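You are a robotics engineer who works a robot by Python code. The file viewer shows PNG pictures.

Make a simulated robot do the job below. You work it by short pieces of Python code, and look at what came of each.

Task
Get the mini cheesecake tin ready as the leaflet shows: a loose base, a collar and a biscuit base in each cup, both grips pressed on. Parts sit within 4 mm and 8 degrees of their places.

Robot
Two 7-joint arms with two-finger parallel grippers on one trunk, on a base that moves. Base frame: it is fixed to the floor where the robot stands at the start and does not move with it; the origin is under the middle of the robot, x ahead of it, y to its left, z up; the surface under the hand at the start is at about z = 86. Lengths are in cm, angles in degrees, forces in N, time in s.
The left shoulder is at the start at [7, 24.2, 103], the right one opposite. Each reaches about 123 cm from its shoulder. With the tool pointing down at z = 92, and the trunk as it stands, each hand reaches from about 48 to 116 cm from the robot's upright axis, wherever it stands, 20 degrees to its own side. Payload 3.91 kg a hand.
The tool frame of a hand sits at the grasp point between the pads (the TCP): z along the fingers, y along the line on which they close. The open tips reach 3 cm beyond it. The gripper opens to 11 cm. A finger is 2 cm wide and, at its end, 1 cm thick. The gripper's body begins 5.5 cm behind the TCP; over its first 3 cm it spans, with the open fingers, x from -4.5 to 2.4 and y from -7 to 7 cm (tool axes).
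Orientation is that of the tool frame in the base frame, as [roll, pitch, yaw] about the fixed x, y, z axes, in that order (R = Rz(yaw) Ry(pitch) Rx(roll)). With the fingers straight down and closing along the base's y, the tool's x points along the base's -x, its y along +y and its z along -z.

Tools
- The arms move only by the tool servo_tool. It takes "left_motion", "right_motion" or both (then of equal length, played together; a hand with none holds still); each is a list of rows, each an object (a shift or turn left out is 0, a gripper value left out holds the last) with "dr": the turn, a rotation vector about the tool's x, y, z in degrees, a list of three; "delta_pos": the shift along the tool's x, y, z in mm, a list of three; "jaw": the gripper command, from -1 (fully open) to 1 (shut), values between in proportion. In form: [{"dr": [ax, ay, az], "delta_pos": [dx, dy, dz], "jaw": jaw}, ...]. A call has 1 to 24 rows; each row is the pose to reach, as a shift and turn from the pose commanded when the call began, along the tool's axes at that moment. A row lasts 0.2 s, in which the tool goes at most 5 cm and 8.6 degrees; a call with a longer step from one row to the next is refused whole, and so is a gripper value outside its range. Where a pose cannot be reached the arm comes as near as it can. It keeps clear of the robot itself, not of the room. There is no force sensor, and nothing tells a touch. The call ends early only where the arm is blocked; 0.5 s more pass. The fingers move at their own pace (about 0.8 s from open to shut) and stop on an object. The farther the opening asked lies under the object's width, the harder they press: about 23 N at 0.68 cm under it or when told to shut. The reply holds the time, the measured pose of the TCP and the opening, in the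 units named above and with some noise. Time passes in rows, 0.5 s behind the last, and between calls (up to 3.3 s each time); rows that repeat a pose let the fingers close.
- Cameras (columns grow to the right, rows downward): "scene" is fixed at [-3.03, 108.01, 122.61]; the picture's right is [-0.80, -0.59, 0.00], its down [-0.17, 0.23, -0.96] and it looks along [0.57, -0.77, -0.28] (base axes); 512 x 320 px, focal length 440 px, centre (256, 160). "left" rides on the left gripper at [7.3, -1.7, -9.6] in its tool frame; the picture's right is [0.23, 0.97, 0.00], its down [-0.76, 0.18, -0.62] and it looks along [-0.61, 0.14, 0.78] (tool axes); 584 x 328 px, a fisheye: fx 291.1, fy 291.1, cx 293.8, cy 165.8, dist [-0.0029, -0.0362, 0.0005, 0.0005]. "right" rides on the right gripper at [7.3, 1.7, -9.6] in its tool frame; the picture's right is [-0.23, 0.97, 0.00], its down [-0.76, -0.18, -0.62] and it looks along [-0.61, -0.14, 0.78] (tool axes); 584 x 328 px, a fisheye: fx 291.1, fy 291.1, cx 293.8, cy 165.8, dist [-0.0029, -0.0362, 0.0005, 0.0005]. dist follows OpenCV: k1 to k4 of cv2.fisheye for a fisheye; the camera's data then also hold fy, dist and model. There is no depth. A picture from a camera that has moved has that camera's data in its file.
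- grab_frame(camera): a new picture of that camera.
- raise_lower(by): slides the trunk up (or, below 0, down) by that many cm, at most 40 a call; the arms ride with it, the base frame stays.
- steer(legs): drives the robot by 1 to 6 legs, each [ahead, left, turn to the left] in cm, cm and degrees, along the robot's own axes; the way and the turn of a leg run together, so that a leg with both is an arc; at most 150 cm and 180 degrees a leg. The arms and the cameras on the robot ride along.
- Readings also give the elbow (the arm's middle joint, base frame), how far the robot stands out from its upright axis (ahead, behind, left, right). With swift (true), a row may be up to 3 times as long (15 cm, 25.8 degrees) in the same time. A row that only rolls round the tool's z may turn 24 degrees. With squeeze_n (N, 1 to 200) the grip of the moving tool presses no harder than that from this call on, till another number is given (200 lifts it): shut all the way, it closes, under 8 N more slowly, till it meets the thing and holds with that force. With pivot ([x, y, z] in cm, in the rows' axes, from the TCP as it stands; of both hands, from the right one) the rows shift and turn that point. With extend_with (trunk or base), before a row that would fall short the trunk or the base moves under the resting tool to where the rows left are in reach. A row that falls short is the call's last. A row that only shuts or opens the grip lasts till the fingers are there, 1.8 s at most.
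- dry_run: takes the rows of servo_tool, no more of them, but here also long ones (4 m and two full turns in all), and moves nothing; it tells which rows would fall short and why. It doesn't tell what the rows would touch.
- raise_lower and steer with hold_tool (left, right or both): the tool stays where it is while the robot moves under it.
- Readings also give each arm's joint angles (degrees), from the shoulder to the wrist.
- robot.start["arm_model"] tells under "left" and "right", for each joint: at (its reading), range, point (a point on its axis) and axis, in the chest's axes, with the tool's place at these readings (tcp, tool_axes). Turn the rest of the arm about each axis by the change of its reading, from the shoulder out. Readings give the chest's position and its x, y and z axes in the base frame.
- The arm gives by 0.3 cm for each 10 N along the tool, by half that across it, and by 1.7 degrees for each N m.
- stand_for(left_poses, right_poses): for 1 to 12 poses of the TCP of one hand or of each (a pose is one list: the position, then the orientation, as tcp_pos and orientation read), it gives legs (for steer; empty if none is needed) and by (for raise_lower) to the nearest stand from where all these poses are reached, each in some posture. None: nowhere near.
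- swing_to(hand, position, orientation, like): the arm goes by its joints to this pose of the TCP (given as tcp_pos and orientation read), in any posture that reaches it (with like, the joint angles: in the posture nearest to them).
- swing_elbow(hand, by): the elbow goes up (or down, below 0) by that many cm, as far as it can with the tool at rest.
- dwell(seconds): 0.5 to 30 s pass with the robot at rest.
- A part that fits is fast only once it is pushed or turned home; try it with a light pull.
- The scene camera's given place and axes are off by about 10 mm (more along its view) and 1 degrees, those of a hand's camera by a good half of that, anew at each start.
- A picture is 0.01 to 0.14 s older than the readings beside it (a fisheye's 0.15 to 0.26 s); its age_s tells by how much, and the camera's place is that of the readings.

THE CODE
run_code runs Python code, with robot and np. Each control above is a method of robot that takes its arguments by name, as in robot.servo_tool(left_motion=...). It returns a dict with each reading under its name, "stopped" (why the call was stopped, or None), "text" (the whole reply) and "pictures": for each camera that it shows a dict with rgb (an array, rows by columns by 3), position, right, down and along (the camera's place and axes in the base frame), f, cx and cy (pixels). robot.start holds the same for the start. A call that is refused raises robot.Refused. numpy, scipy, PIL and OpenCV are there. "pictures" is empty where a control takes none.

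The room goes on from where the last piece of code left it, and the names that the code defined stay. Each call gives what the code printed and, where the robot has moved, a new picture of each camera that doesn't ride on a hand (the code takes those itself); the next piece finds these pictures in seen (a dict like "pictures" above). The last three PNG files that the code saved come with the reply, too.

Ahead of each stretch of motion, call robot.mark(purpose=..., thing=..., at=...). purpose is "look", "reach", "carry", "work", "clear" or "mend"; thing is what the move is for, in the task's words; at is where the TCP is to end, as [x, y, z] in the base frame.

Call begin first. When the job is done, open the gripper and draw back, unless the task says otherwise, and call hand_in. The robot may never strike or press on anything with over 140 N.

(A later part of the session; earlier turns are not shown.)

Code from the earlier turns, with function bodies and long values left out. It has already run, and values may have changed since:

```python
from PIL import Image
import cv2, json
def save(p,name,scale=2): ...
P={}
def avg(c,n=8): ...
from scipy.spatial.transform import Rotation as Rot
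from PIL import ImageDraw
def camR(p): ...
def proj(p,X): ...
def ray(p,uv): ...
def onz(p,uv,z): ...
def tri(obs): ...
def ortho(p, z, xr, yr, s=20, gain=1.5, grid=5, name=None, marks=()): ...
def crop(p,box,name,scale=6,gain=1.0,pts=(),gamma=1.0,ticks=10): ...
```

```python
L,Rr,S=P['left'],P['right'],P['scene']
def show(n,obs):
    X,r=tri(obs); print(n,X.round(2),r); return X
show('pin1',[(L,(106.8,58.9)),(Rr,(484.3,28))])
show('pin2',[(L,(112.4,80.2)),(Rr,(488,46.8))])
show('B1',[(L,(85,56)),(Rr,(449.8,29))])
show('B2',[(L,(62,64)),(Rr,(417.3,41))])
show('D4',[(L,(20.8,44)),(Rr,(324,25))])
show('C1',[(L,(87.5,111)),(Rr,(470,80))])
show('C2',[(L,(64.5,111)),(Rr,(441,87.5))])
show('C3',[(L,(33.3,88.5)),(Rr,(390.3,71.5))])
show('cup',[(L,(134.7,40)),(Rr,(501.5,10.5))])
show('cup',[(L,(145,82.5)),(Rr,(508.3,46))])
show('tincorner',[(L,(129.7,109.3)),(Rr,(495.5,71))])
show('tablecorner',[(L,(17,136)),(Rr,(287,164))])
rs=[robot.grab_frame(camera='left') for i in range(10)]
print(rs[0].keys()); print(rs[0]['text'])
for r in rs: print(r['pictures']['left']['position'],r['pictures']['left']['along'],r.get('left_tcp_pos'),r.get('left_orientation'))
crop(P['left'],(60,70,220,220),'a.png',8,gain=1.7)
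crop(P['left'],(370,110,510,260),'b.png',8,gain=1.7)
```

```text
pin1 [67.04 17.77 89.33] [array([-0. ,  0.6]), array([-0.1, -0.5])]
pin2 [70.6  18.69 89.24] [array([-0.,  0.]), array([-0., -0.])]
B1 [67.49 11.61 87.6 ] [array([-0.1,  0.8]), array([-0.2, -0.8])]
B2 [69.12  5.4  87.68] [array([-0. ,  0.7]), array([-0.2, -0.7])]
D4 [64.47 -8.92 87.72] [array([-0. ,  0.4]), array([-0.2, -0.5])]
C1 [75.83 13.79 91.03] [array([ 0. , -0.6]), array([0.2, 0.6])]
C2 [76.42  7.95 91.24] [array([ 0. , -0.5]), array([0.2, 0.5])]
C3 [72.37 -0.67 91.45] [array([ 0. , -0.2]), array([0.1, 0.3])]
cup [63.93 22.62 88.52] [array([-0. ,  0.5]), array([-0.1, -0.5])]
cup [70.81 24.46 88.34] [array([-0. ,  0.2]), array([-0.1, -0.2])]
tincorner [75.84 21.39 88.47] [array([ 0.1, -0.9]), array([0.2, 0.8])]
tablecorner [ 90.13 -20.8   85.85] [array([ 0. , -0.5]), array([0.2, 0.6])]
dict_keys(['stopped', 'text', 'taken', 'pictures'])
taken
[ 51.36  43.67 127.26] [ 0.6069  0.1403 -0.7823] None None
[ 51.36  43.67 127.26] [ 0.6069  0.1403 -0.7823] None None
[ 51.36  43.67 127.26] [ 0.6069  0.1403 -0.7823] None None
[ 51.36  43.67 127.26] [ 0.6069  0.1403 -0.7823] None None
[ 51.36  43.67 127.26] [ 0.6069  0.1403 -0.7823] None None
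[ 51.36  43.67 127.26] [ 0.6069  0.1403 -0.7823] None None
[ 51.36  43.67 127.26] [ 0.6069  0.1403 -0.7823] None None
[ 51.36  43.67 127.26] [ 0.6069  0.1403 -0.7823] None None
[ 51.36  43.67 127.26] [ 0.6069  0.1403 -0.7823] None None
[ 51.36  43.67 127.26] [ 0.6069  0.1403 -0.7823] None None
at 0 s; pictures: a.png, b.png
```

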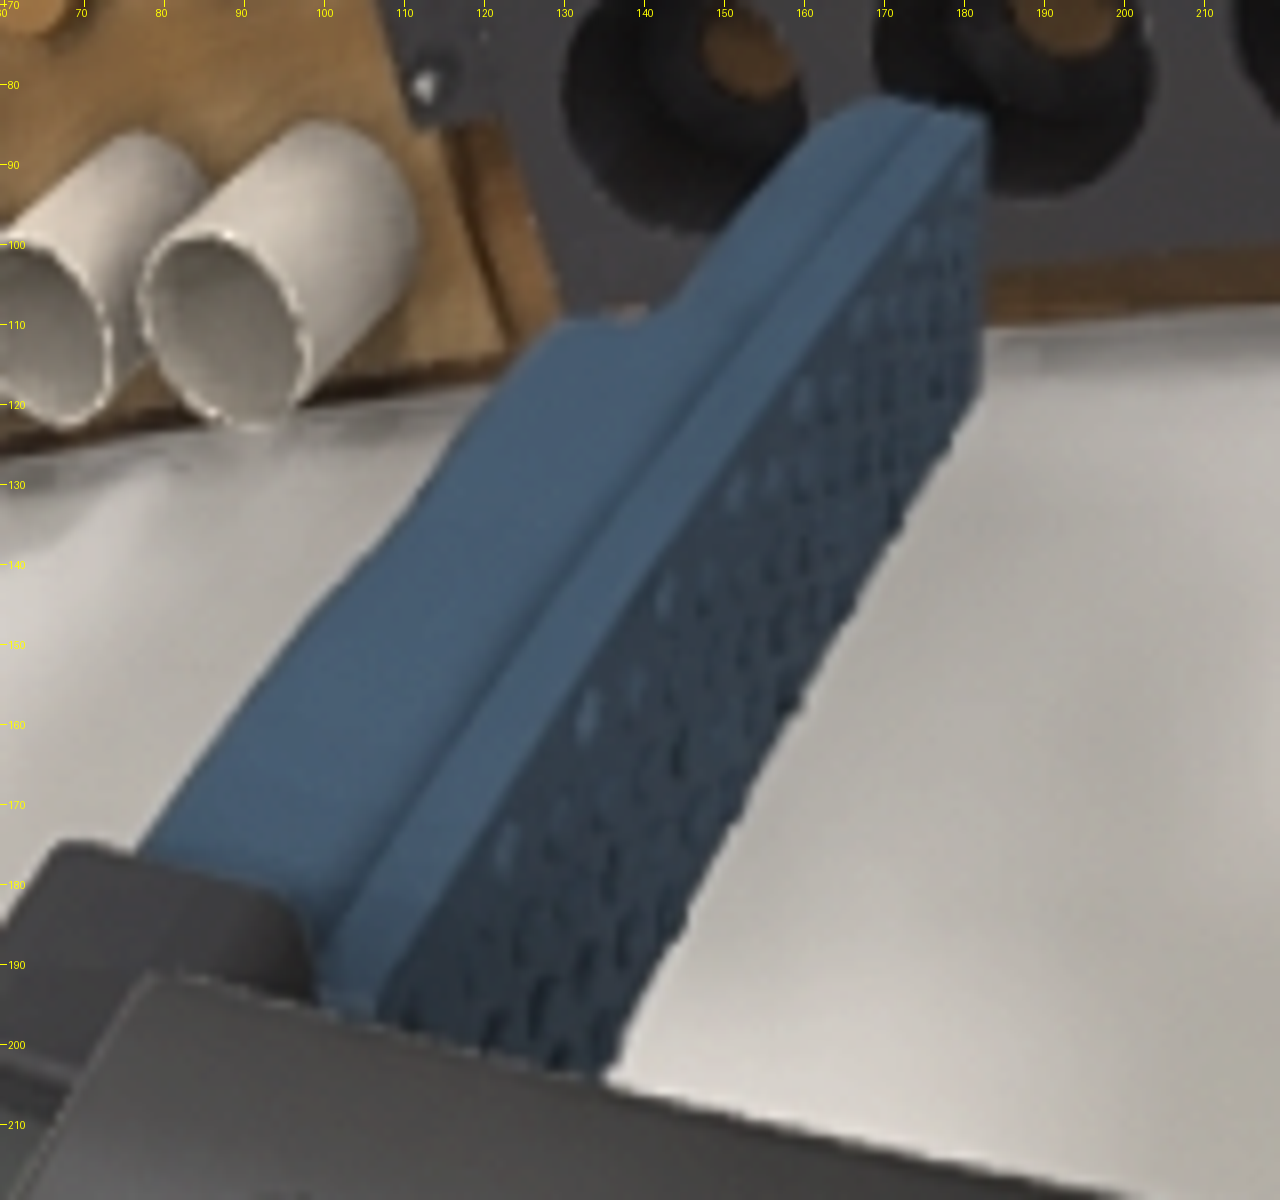

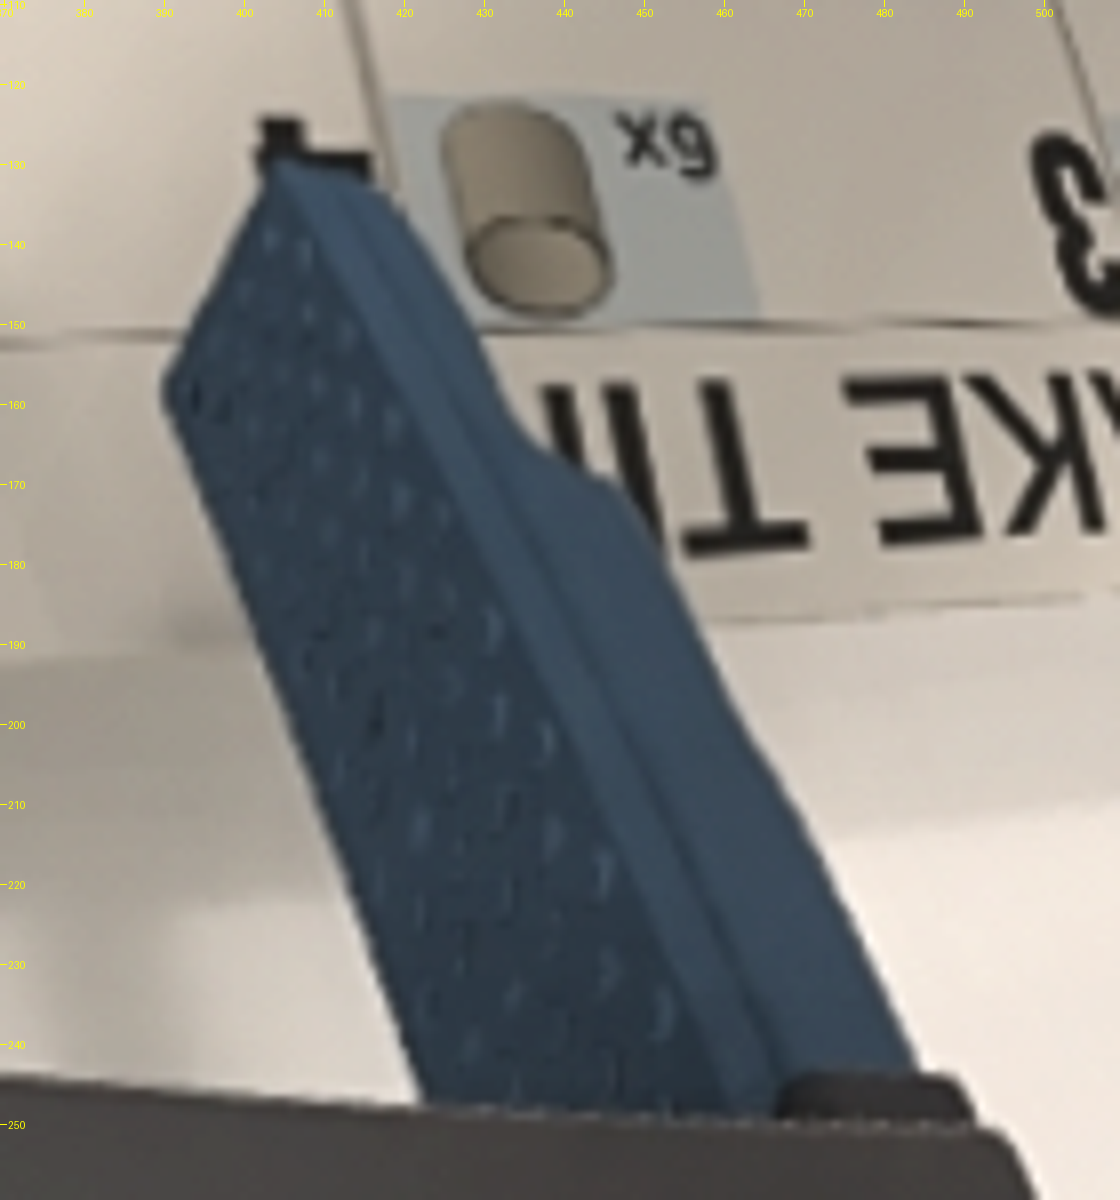

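```python
st=robot.start
def Rof(o): return Rot.from_euler('xyz',o,degrees=True).as_matrix()
for h in ['left','right']:
    R=Rof(st[h+'_orientation']); t=np.array(st[h+'_tcp_pos']); p=P[h]
    print(h,(R.T@(p['position']-t)).round(3)); print((R.T@camR(p)).T.round(4))
    for x in (1,-1):
        for y in (-5.5,5.5):
            print(x,y,proj(p,t+R@np.array([x,y,3])).round(1))
crop(P['scene'],(140,0,260,100),'a.png',10,gain=2,gamma=.8)
crop(P['right'],(120,110,240,260),'b.png',8,gain=1.7)
crop(P['right'],(380,70,520,220),'c.png',8,gain=1.7)
show('leaf top right',[(L,(282,195)),(S,(166.3,88))])
print('leaf bottom right',onz(S,np.array([233.5,215.5]),86))
```

```text
left [ 7.19 -1.59 -9.43]
[[ 0.2275  0.9738  0.0018]
 [-0.7615  0.1791 -0.623 ]
 [-0.607   0.1403  0.7823]]
1 -5.5 [185.5  88. ]
1 5.5 [399.2 132.2]
-1 -5.5 [184.2 123. ]
-1 5.5 [384.6 161.5]
right [ 7.07   1.576 -9.615]
[[-0.2297  0.9733 -0.0012]
 [-0.7622 -0.1807 -0.6216]
 [-0.6052 -0.1419  0.7833]]
1 -5.5 [189.2 129. ]
1 5.5 [401.5  84.5]
-1 -5.5 [203.7 158.4]
-1 5.5 [403.  119.5]
leaf top right [ 65.94  46.04 111.75] [array([-1.6, -3.9]), array([-1.2, -0.9])]
leaf bottom right [50.89153092 42.85653299 86.        ]
at 0 s; pictures: a.png, b.png, c.png
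```

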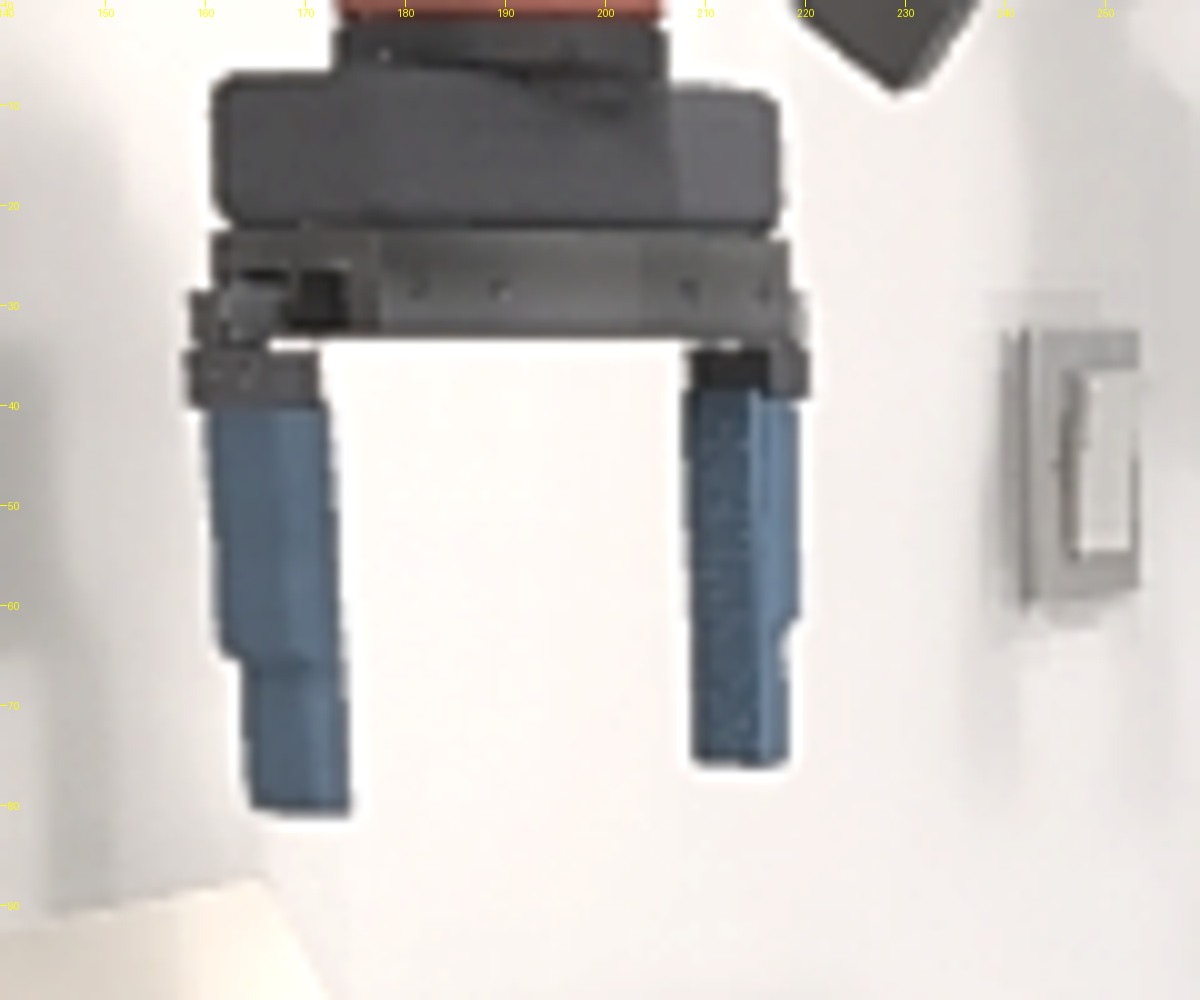

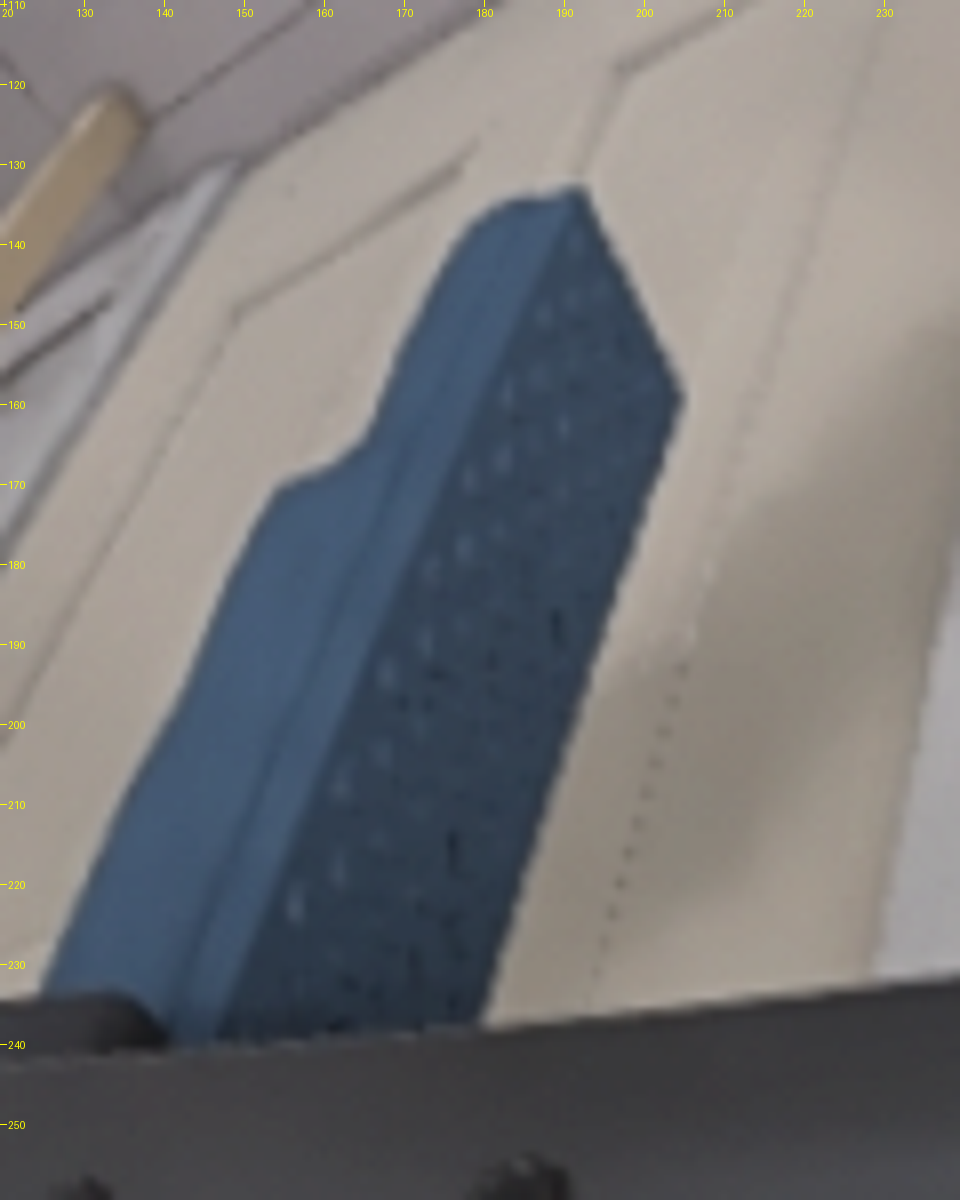

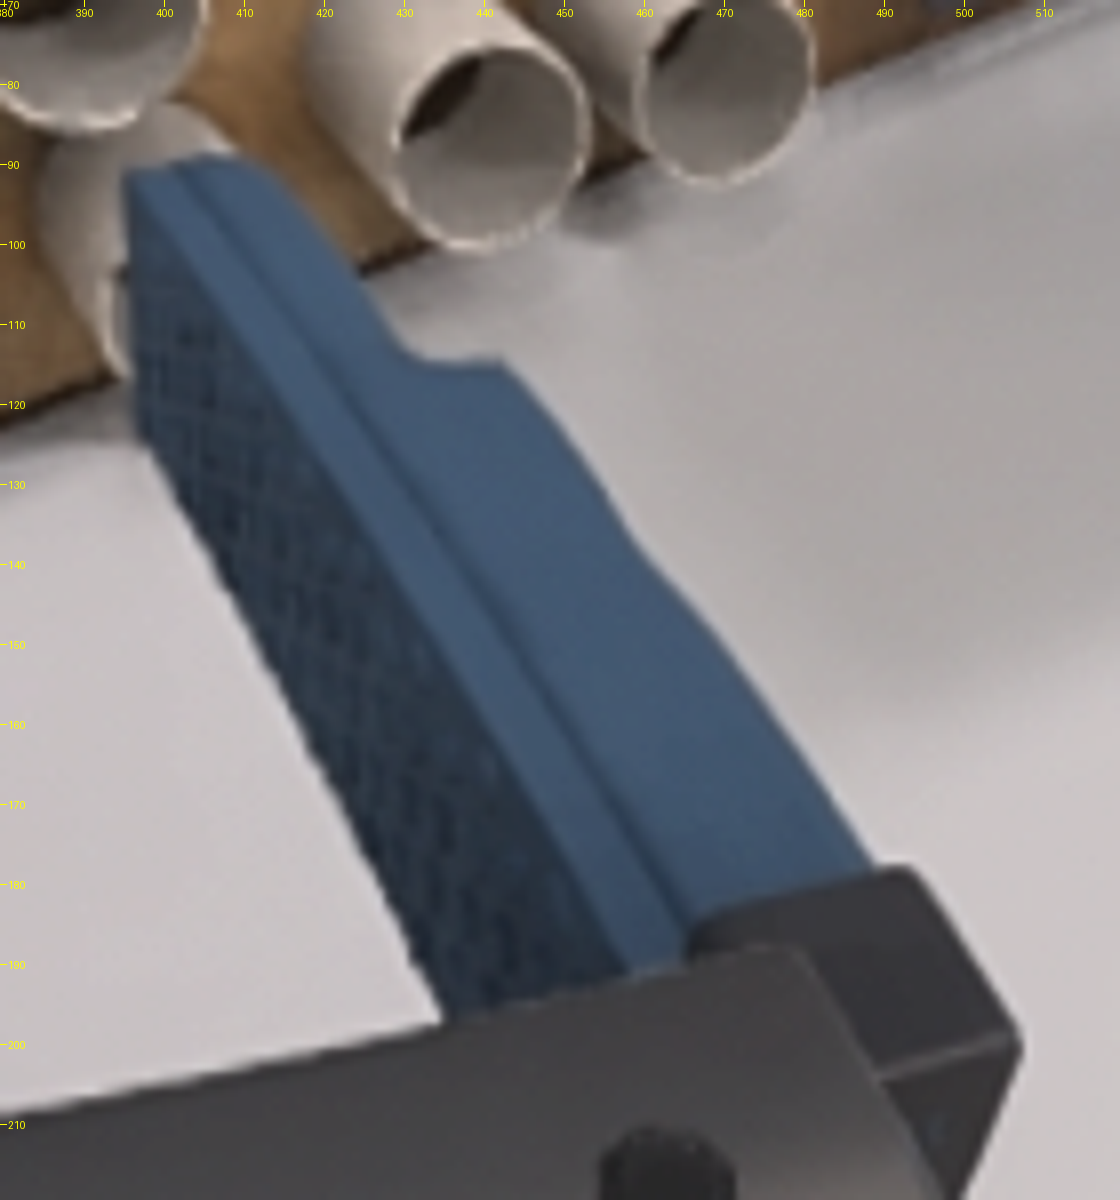

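```python
crop(P['scene'],(220,0,400,320),'a.png',5,gain=1.7)
crop(P['right'],(130,90,330,250),'b.png',6,gain=1.4)
crop(P['left'],(0,90,330,260),'c.png',4,gain=1.4)
```

```text
at 0 s; pictures: a.png, b.png, c.png
```

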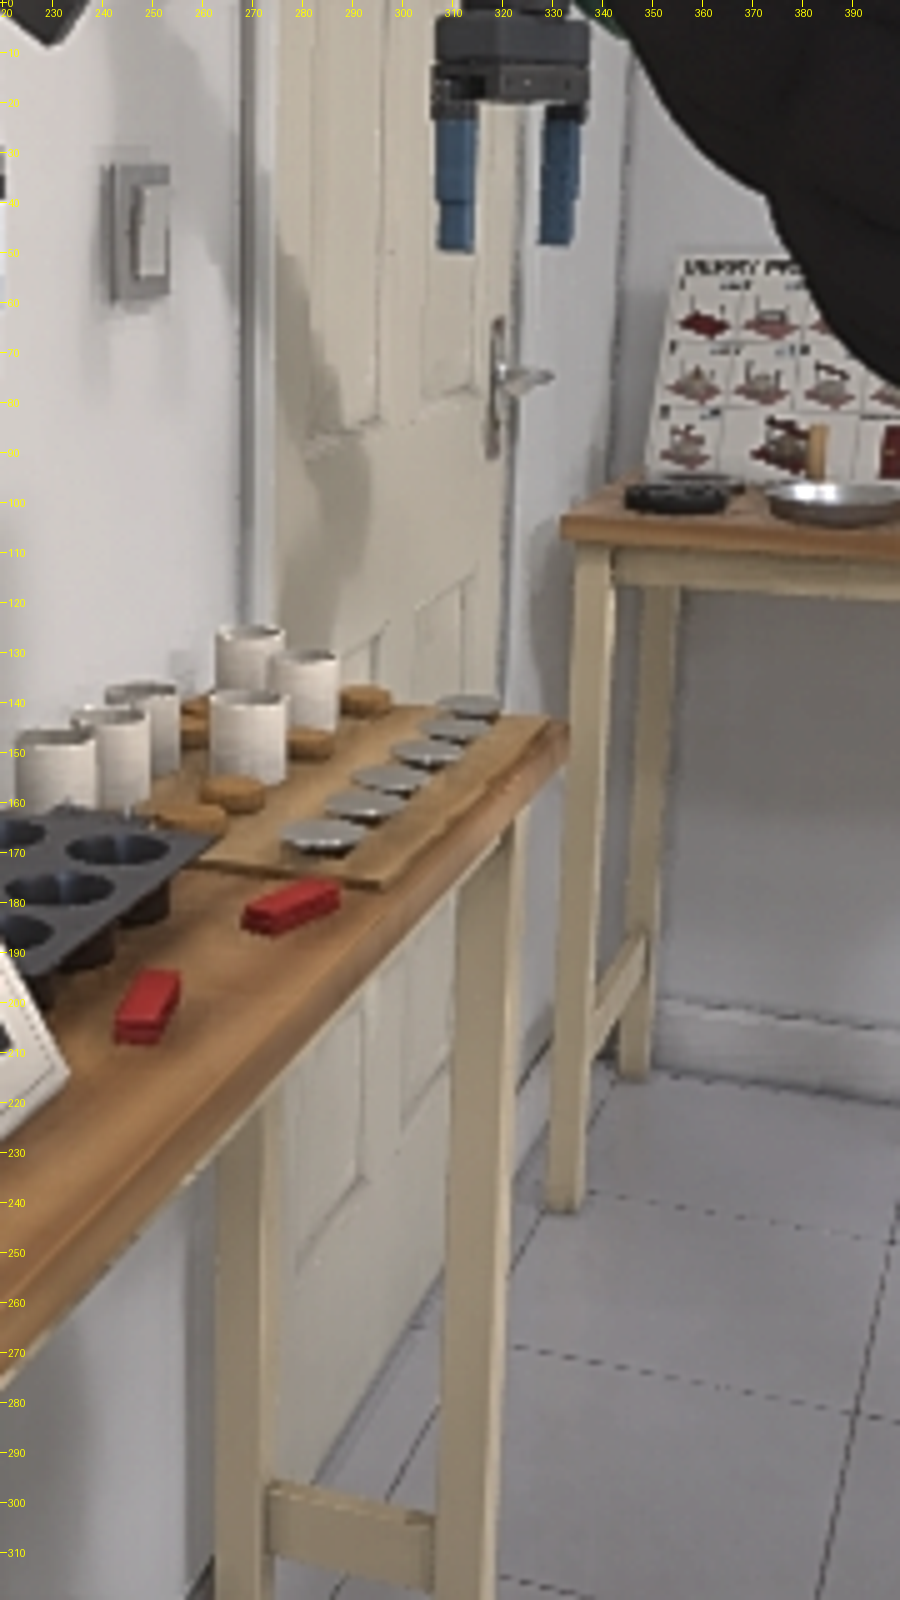

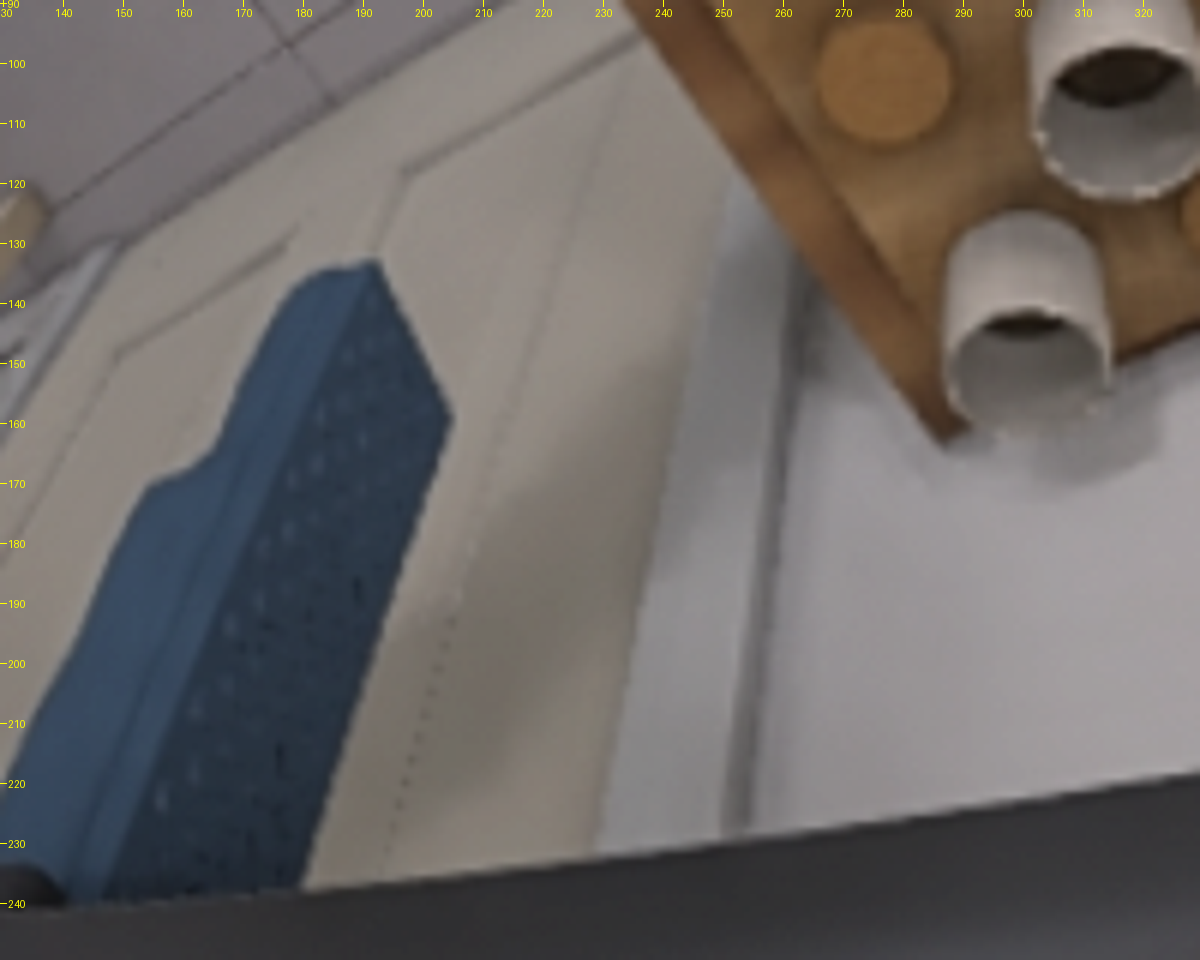

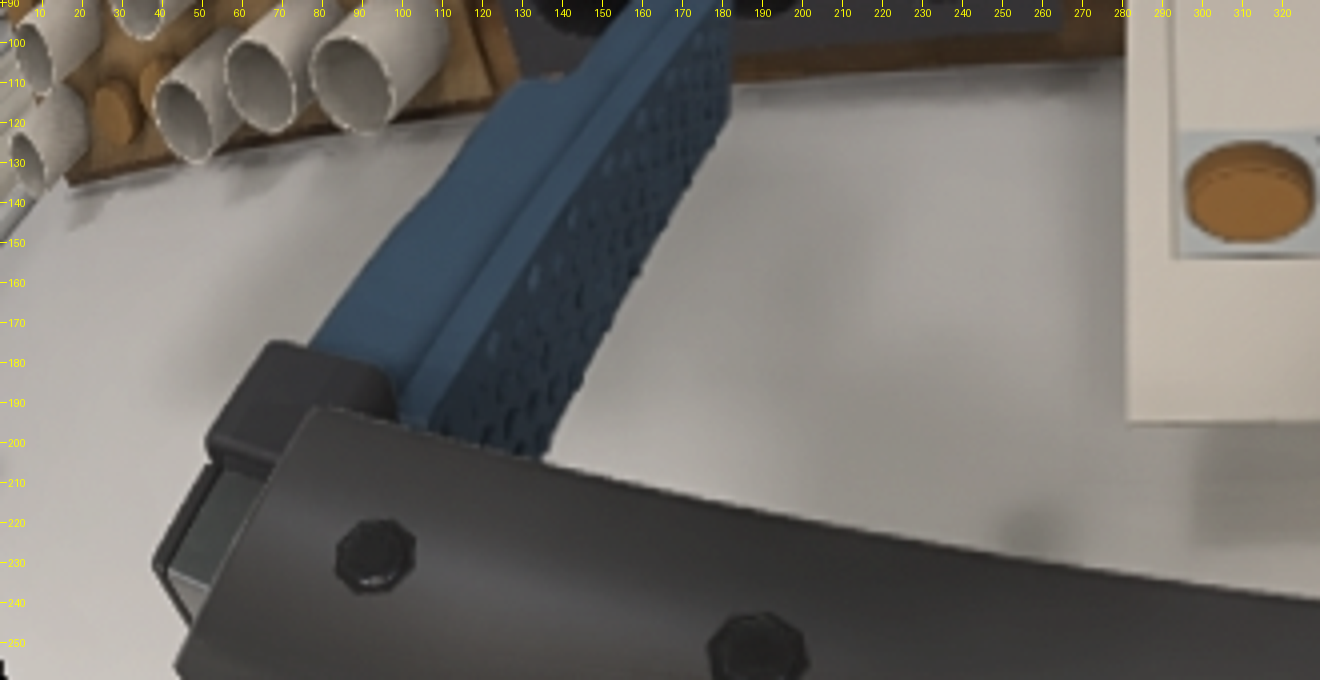

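```python
def vline(obs):
    A=[];b=[]
    for p,uv in obs:
        d=ray(p,uv); n=np.array([-d[1],d[0]]); n/=np.linalg.norm(n); A.append(n); b.append(n@p['position'][:2])
    return np.linalg.lstsq(np.array(A),np.array(b),rcond=None)[0]
e=vline([(Rr,(262.5,150)),(Rr,(254.5,222)),(S,(267.5,20)),(S,(267.5,110))]); print('wall/frame',e)
e2=vline([(Rr,(259.5,150)),(Rr,(250.5,222)),(S,(270.5,20)),(S,(270.3,110))]); print('frame front',e2)
back=[onz(L,np.array(q,float),86) for q in [(281,103.5),(240,106.5),(185,110),(110,118.5),(17,136)]]+[onz(Rr,np.array(q,float),86) for q in [(287,164),(330,145),(390,118),(500,73),(560,43)]]
back=np.array(back); print(back.round(1))
k=np.polyfit(back[:,1],back[:,0],1); th=-np.arctan(k[0]); print(np.degrees(th),k)
W=np.array([np.cos(th),np.sin(th),0]); U=np.array([-np.sin(th),np.cos(th),0])
def wu(X): X=np.asarray(X); return np.stack([X[...,:2]@W[:2],X[...,:2]@U[:2]],-1)
print(wu(back).round(1)); print(wu(e),wu(e2))
for q in [(185,107),(160,122),(215,90)]: print('door bottom',wu(onz(Rr,np.array(q,float),0)))
for n,X in dict(leafb=[50.9,42.9],leaft=[65.9,46],pin1=[67.04,17.77],pin2=[70.6,18.69],C1=[75.83,13.79],cupb=[70.81,24.46],cupf=[63.9,22.6]).items(): print(n,wu(X).round(2))
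for q in [(268.3,33.2),(270.5,59.3)]: print('pinL',wu(onz(L,np.array(q),89.3)))
for q in [(226.5,23.5),(232.5,71.7)]: print('cupL',wu(onz(L,np.array(q),88.5)))
for q in [(281.5,10),(281,100),(281,190)]: print(ray(L,q)@W,ray(L,q)@U,ray(L,q)[2])
print(wu(L['position']))
```

```text
wall/frame [ 91.32954009 -26.88048088]
frame front [ 90.19985894 -27.11483436]
[[ 71.7  46.3  86. ]
 [ 73.6  40.   86. ]
 [ 76.   30.8  86. ]
 [ 80.2  15.2  86. ]
 [ 90.2 -20.7  86. ]
 [ 89.9 -20.8  86. ]
 [ 87.3 -11.8  86. ]
 [ 83.7   0.1  86. ]
 [ 77.4  24.5  86. ]
 [ 70.4  45.   86. ]]
15.559886933319259 [-0.27845048 84.15965786]
[[ 81.4  25.4]
 [ 81.6  18.8]
 [ 81.4   9.3]
 [ 81.4  -6.9]
 [ 81.3 -44.1]
 [ 81.  -44.1]
 [ 80.9 -34.7]
 [ 80.7 -22.4]
 [ 81.1   2.8]
 [ 79.9  24.5]]
[ 80.7718011  -50.39406011] [ 79.62065782 -50.31679285]
door bottom [  80.12082129 -107.18796348]
door bottom [  79.17157929 -126.28468488]
door bottom [ 81.05868858 -87.29233555]
leafb [60.54 27.67]
leaft [75.82 26.64]
pin1 [69.35 -0.86]
pin2 [73.03 -0.93]
C1 [76.75 -7.06]
cupb [74.78  4.57]
cupf [67.62  4.63]
pinL [69.32681389 24.57529665]
pinL [73.0201952  24.59691235]
cupL [67.59092986 19.02886694]
cupL [74.70795461 18.98958836]
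0.132510210687421 -0.04782451941622387 -0.9900272013461048
0.4289208641331285 -0.06333635901942282 -0.9011189699129634
0.6826381186109391 -0.07400538984589834 -0.7269995882343305
[61.19196532 28.29243504]
at 0 s; pictures: none, as the robot has not moved
```

```python
from scipy.optimize import least_squares
from scipy.ndimage import map_coordinates, gaussian_filter
import scipy.sparse as sp
TH=np.radians(15.5)
W=np.array([np.cos(TH),np.sin(TH),0]); U=np.array([-np.sin(TH),np.cos(TH),0]); Z=np.array([0,0,1.])
def B(w,u,z): return w*W+u*U+z*Z
def wuz(X): X=np.asarray(X,float); return np.stack([X@W,X@U,X[...,2]],-1)
def mount(h):
    s=1 if h=='right' else -1
    R=np.array([[-0.2277*s,0.9737,0],[-0.7614,-0.1781*s,-0.6232],[-0.6068,-0.1419*s,0.7821]]).T
    Uu,_,Vt=np.linalg.svd(R); return Uu@Vt,np.array([7.3,1.7*s,-9.6])
PAR={}; PRI={}
def par(n,v,s,mu=None): PAR[n]=float(v); PRI[n]=(float(v if mu is None else mu),s)
for h,st_,sr in [('left',.5,.5),('right',.5,.5),('scene',1,1)]:
    for i in range(3): par(f'{h}_t{i}',0,st_*(1.4 if i==2 else .8)); par(f'{h}_r{i}',0,sr)
VIEWS={}
def addview(name,h,p,opening=None):
    v=dict(h=h,p=p,o=opening)
    if h!='scene':
        Rm,tm=mount(h); Rt=camR(p)@Rm.T; v['R']=Rt; v['t']=p['position']-Rt@tm
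        for i in range(3): par(f'{name}_t{i}',0,.06); par(f'{name}_r{i}',0,.08)
    VIEWS[name]=v; return v
def rv(a): return Rot.from_rotvec(np.radians(a)).as_matrix()
def toolpose(name,Q=None):
    Q=Q or PAR; v=VIEWS[name]
    return rv([Q[f'{name}_r{i}'] for i in range(3)])@v['R'], v['t']+np.array([Q[f'{name}_t{i}'] for i in range(3)])
def cam(name,Q=None,tool=False):
    Q=Q or PAR; v=VIEWS[name]; h=v['h']; p=dict(v['p'])
    dR=rv([Q[f'{h}_r{i}'] for i in range(3)]); dt=np.array([Q[f'{h}_t{i}'] for i in range(3)])
    if h=='scene': R0=camR(p); R=R0@dR; t=p['position']+R0@dt
    else:
        Rm,tm=mount(h); R=Rm@dR; t=tm+Rm@dt
        if not tool:
            Rt,tt=toolpose(name,Q); t=tt+Rt@t; R=Rt@R
    p['position']=t; p['right'],p['down'],p['along']=R.T
    return p
FEAT={}  # name -> (fn(Q,t,view)->Nx3, in tool frame?)
def circ(c,r,t): return c+r*(np.cos(t)[:,None]*W+np.sin(t)[:,None]*U)
par('tin_w',71.2,3);par('tin_u',11.8,3);par('tin_a',0,5);par('tin_z',88.6,2);par('tin_pu',7.2,.5);par('tin_pw',7.2,.5);par('cup_r',2.7,.5)
par('pin_u',12.75,.5);par('pin_w',1.85,.3);par('pin_h',.7,.5);par('fl_z',86.6,1);par('hole_r',1.1,.3)
def tinpt(Q,a,b,z):
    an=np.radians(Q['tin_a']); return B(Q['tin_w']+a*np.cos(an)-b*np.sin(an),Q['tin_u']+a*np.sin(an)+b*np.cos(an),z)
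def cupc(Q,k): # k 0..2 front row right->left, 3..5 back row
    return tinpt(Q,(k//3-.5)*Q['tin_pw'],(k%3-1)*Q['tin_pu'],Q['tin_z'])
def pinc(Q,k): return tinpt(Q,(k%2*2-1)*Q['pin_w'],(k//2*2-1)*Q['pin_u'],Q['tin_z']+Q['pin_h'])
for k in range(6):
    FEAT[f'cup{k}']=(lambda Q,t,v,k=k: circ(cupc(Q,k),Q['cup_r'],t),False)
    FEAT[f'hole{k}']=(lambda Q,t,v,k=k: circ(cupc(Q,k)+Z*(Q['fl_z']-Q['tin_z']),Q['hole_r'],t),False)
for k in range(4): FEAT[f'pin{k}']=(lambda Q,t,v,k=k: np.repeat(pinc(Q,k)[None],len(t),0),False)
init={'D':[(L,(77.5,13.5)),(L,(54.3,23.5)),(Rr,(366.3,9.5)),(Rr,(324.2,25)),(Rr,(286.7,43.5)),(Rr,(250.5,67))],
      'B':[(Rr,(449.8,29)),(Rr,(417.3,41)),(Rr,(346.5,70)),(Rr,(277,103)),(Rr,(366.5,110.5)),(Rr,(337.5,124.5))],
      'C':[(Rr,(470,80)),(Rr,(441,87.5)),(L,(45.5,120)),(Rr,(390.3,71.5)),(Rr,(317,109.5)),(Rr,(301,152))]}
for c,z,r in [('D',87.7,2.4),('B',87.65,1.85),('C',91.3,2.35)]:
    par(c+'_z',z,1);par(c+'_r',r,.3)
    for k,(p,uv) in enumerate(init[c]):
        x=wuz(onz(p,np.array(uv,float),z)); par(f'{c}{k}_w',x[0],3); par(f'{c}{k}_u',x[1],3); print(c,k,x.round(2))
        FEAT[f'{c}{k}']=(lambda Q,t,v,c=c,k=k: circ(B(Q[f'{c}{k}_w'],Q[f'{c}{k}_u'],Q[c+'_z']),Q[c+'_r'],t),False)
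par('f_x',1,.05);par('f_z',3,.05);par('f_o',0,.04)
for s in (-1,1):
    for e in (-1,1):
        FEAT[f'fe{s}{e}']=(lambda Q,t,v,s=s,e=e: np.stack([0*t+e*Q['f_x'],0*t+s*(v['o']/2+Q['f_o']),t],-1),True)
    FEAT[f'ft{s}']=(lambda Q,t,v,s=s: np.stack([t,0*t+s*(v['o']/2+Q['f_o']),0*t+Q['f_z']],-1),True)
OBS={}  # (view,feat)->(t,uv,n,sigma)
def fproj(vn,fn,t,Q=None):
    Q=Q or PAR; f,tool=FEAT[fn]; return proj(cam(vn,Q,tool),f(Q,t,VIEWS[vn]))
def sample(img,uv): return np.stack([map_coordinates(img[...,c],[uv[...,1],uv[...,0]],order=3,mode='nearest') for c in range(3)],-1)
def measure(vn,fn,t=None,rng=2.5,sig=.4,mode='edge',ming=2.,mask=None,sign=0,store=True):
    if t is None: t=np.linspace(0,2*np.pi,36,endpoint=False)
    t=np.asarray(t,float); v=VIEWS[vn]
    if 'img' not in v: v['img']=gaussian_filter(v['p']['rgb'].astype(float),(.5,.5,0))
    uv=fproj(vn,fn,t); tg=fproj(vn,fn,t+1e-3)-uv; tg/=np.linalg.norm(tg,axis=1,keepdims=True); n=np.stack([tg[:,1],-tg[:,0]],1)
    if np.mean(np.sum(n*(uv-uv.mean(0)),1))<0: n=-n
    s=np.arange(-rng-.5,rng+.51,.125)
    pr=np.mean([sample(v['img'],uv[:,None]+s[None,:,None]*n[:,None]+o*tg[:,None]) for o in (-.7,0,.7)],0)
    if mode=='edge':
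        dd=pr[:,8:]-pr[:,:-8]; g=np.linalg.norm(dd,axis=2)
        if sign: g=g*(np.sign(dd.sum(2))==sign)
    elif mode=='chroma':
        q=pr[...,0]-pr[...,2]; g=np.abs(q[:,8:]-q[:,:-8])
    else:
        q=pr.mean(2); g=2*q[:,4:-4]-q[:,8:]-q[:,:-8]
    ss=s[4:-4]; i=np.argmax(g*np.exp(-(ss/(2*rng))**2),1); m=uv+ss[i][:,None]*n
    H,Wd=v['img'].shape[:2]
    ok=(i>0)&(i<len(ss)-1)&(g[np.arange(len(t)),i]>ming)&(m[:,0]>2)&(m[:,0]<Wd-3)&(m[:,1]>1.5)&(m[:,1]<H-3)
    if v['h']!='scene' and not FEAT[fn][1]:
        ok&=~v.get('occ',np.zeros((H,Wd),bool))[np.clip(m[:,1].round().astype(int),0,H-1),np.clip(m[:,0].round().astype(int),0,Wd-1)]
    if mask is not None: ok&=mask
    if store:
        if ok.sum()>=3: OBS[vn,fn]=(t[ok],m[ok],n[ok],sig)
        else: OBS.pop((vn,fn),None)
    return m[ok]
def point(vn,fn,uv,sig=.4): OBS[vn,fn]=(np.zeros(2),np.array([uv,uv],float),np.eye(2),sig)
def setocc(vn):
    v=VIEWS[vn]; a=gaussian_filter(v['p']['rgb'].astype(float),(1,1,0))
    blue=(a[...,2]>a[...,0]*1.35+4)&(a[...,1]>a[...,0]*1.15)
    yy,xx=np.mgrid[:328,:584]
    body=yy>((190+(xx-75)*.135) if v['h']=='left' else (186+(480-xx)*.14))
    out=np.hypot(xx-293.8,yy-165.8)>291
    v['occ']=cv2.dilate((blue|body|out).astype(np.uint8),np.ones((7,7),np.uint8))>0
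class Track(dict):
    def __init__(s,d): super().__init__(d); s.used=set()
    def __getitem__(s,k): s.used.add(k); return super().__getitem__(k)
def solve(keys=None,free=None,iters=4,verbose=True):
    keys=list(keys or OBS.keys())
    def res(k,Q):
        t,m,n,sg=OBS[k]; return np.sum((fproj(k[0],k[1],t,Q)-m)*n,1)/sg
    dep={}
    for k in keys: T=Track(PAR); res(k,T); dep[k]=[n for n in T.used if free is None or free(n)]
    names=sorted({n for d in dep.values() for n in d}); ix={n:i for i,n in enumerate(names)}
    for it in range(iters):
        H=np.diag([1/PRI[n][1]**2 for n in names]); g=np.array([(PAR[n]-PRI[n][0])/PRI[n][1]**2 for n in names]); tot=[]
        for k in keys:
            r=res(k,PAR); J=np.zeros((len(r),len(dep[k]))); tot.append(r*OBS[k][3])
            for j,n in enumerate(dep[k]):
                o=PAR[n]; PAR[n]=o+1e-4; J[:,j]=(res(k,PAR)-r)/1e-4; PAR[n]=o
            w=1/(1+(r/(1.5 if it else 4))**2); ii=[ix[n] for n in dep[k]]
            H[np.ix_(ii,ii)]+=J.T@(J*w[:,None]); g[ii]+=J.T@(w*r)
        d=-np.linalg.solve(H,g)
        for n,x in zip(names,d): PAR[n]+=x
    global SD; SD=dict(zip(names,np.sqrt(np.diag(np.linalg.inv(H)))))
    if verbose: print('median |res| px',np.median(np.abs(np.concatenate(tot))).round(3),'n',len(np.concatenate(tot)))
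def rep(*pre):
    print(' '.join(f'{n}={PAR[n]:.2f}({SD.get(n,0):.2f})' for n in PAR if n.startswith(pre)))
def overlay(vn,name,box=None,scale=3,feats=None,gain=1.5,gamma=.85):
    p=VIEWS[vn]['p']; box=box or (0,0,p['rgb'].shape[1],p['rgb'].shape[0])
    im=crop(p,box,name,scale,gain=gain,gamma=gamma,ticks=10 if scale>3 else 20); d=ImageDraw.Draw(im)
    f=lambda q:((q[0]-box[0]+.5)*scale,(q[1]-box[1]+.5)*scale)
    for (v,fn),(t,m,n,s) in OBS.items():
        if v==vn:
            for q in m: x,y=f(q); d.ellipse([x-1,y-1,x+1,y+1],fill=(255,0,0))
            for q in fproj(vn,fn,t): x,y=f(q); d.point([x,y],fill=(0,255,0)); d.point([x+1,y],fill=(0,255,0))
    for fn in feats or []:
        for q in fproj(vn,fn,np.linspace(0,2*np.pi,48)): x,y=f(q); d.ellipse([x-1,y-1,x+1,y+1],fill=(0,255,255))
    im.save(name)
addview('L0','left',L,11.0); addview('R0','right',Rr,11.0); addview('S0','scene',S); setocc('L0'); setocc('R0')
for s in (-1,1):
    for e in (-1,1): FEAT[f'fc{s}{e}']=(lambda Q,t,v,s=s,e=e: np.stack([0*t+e*Q['f_x'],0*t+s*(v['o']/2+Q['f_o']),0*t+Q['f_z']],-1),True)
for vn,pts in [('L0',[(182.8,84),(182,118.5),(404,129),(389.5,158)]),('R0',[(191.8,132.7),(205,159.5),(395,91),(396.5,125.5)])]:
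    for fn,q in zip(['fc-11','fc-1-1','fc11','fc1-1'],pts): point(vn,fn,q,.7)
for k,q in enumerate([(106.8,58.9),(112.4,80.2),(268.3,33.2),(270.5,59.3)]): point('L0',f'pin{k}',q)
for k,q in enumerate([(484.3,28),(488,46.8)]): point('R0',f'pin{k}',q)
for c in 'DBC':
    for k in range(6): FEAT[f'{c}{k}c']=(lambda Q,t,v,c=c,k=k: np.repeat(B(Q[f'{c}{k}_w'],Q[f'{c}{k}_u'],Q[c+'_z'])[None],len(t),0),False)
for c in 'DBC':
    for k,(p,uv) in enumerate(init[c]): point('L0' if p is L else 'R0',f'{c}{k}c',uv,.8)
for fn,q in [('B0c',(85,56)),('B1c',(62,64)),('D3c',(20.8,44)),('D2c',(37,35)),('C0c',(87.5,111)),('C1c',(64.5,111)),('C3c',(33.3,88.5))]: point('L0',fn,q,.8)
for k in range(6): FEAT[f'cup{k}c']=(lambda Q,t,v,k=k: np.repeat(cupc(Q,k)[None],len(t),0),False)
for fn,q in [('D0c',(284,166)),('D1c',(292.5,160.3)),('D2c',(298,155)),('D3c',(305,150)),('D5c',(313.3,140.7)),('cup0c',(243,169.3)),('cup1c',(231.5,177)),('C3c',(269.3,139)),('C5c',(269.7,126)),('C4c',(280.5,130.8)),('C1c',(241.8,142.5)),('C0c',(230.7,147))]: point('S0',fn,q,.6)
for k,q in enumerate([(134.7,40),(177.3,31),(226.5,23.5),(145,82.5),(186,77),(232.5,71.7)]): point('L0',f'cup{k}c',q,.8)
solve(iters=6); rep('left','right','scene','tin','pin','f_','D','B','C')
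overlay('L0','a.png',(0,0,300,160),5,[f'{c}{k}' for c in ['D','B','C','cup','hole'] for k in range(6)])
overlay('R0','b.png',(220,0,584,170),4,[f'{c}{k}' for c in ['D','B','C','cup'] for k in range(6)])
overlay('S0','c.png',(190,110,350,220),9,[f'{c}{k}' for c in ['D','B','C','cup'] for k in range(6)])
```

```text
D 0 [60.07 -6.39 87.7 ]
D 1 [ 59.74 -12.89  87.7 ]
D 2 [ 60.3  -19.05  87.7 ]
D 3 [ 59.85 -25.81  87.7 ]
D 4 [ 59.83 -32.1   87.7 ]
D 5 [ 60.37 -38.88  87.7 ]
B 0 [68.27 -6.88 87.65]
B 1 [ 68.19 -13.26  87.65]
B 2 [ 67.99 -25.91  87.65]
B 3 [ 67.95 -38.5   87.65]
B 4 [ 76.29 -25.74  87.65]
B 5 [ 76.52 -31.36  87.65]
C 0 [76.46 -7.11 91.3 ]
C 1 [ 75.63 -12.78  91.3 ]
C 2 [ 76.73 -19.8   91.3 ]
C 3 [ 69.58 -19.96  91.3 ]
C 4 [ 70.39 -32.61  91.3 ]
C 5 [ 76.35 -38.54  91.3 ]
median |res| px 0.098 n 114
left_t0=0.00(0.08) left_r0=-0.00(0.34) left_t1=0.12(0.09) left_r1=-0.15(0.27) left_t2=0.74(0.11) left_r2=0.23(0.15) right_t0=-0.02(0.11) right_r0=-0.16(0.34) right_t1=0.04(0.10) right_r1=0.23(0.34) right_t2=-0.58(0.12) right_r2=0.07(0.17) scene_t0=0.64(0.57) scene_r0=0.18(0.26) scene_t1=0.14(0.56) scene_r1=-0.47(0.27) scene_t2=-0.11(0.90) scene_r2=-0.75(0.52) tin_w=71.42(0.18) tin_u=12.20(0.13) tin_a=-0.35(0.22) tin_z=88.78(0.29) tin_pu=7.02(0.07) tin_pw=6.97(0.10) pin_u=12.49(0.08) pin_w=1.81(0.03) pin_h=0.70(0.11) D_z=87.40(0.32) D_r=2.40(0.00) D0_w=60.49(0.22) D0_u=-6.15(0.24) D1_w=60.09(0.23) D1_u=-12.64(0.28) D2_w=60.34(0.21) D2_u=-18.68(0.20) D3_w=59.93(0.21) D3_u=-25.55(0.21) D4_w=59.91(0.23) D4_u=-31.97(0.24) D5_w=60.52(0.24) D5_u=-38.86(0.29) B_z=87.61(0.32) B_r=1.85(0.00) B0_w=68.34(0.22) B0_u=-6.33(0.22) B1_w=68.27(0.23) B1_u=-12.80(0.22) B2_w=68.14(0.25) B2_u=-25.65(0.23) B3_w=68.09(0.27) B3_u=-38.40(0.30) B4_w=76.57(0.31) B4_u=-25.46(0.26) B5_w=76.80(0.32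) B5_u=-31.17(0.28) C_z=91.20(0.30) C_r=2.35(0.00) C0_w=76.86(0.23) C0_u=-6.45(0.22) C1_w=75.96(0.23) C1_u=-12.30(0.22) C2_w=76.85(0.28) C2_u=-19.29(0.41) C3_w=69.81(0.22) C3_u=-19.62(0.21) C4_w=70.57(0.25) C4_u=-32.47(0.25) C5_w=76.63(0.30) C5_u=-38.50(0.31) f_x=0.96(0.02) f_z=3.00(0.05) f_o=0.01(0.04)
at 0 s; pictures: a.png, b.png, c.png
```

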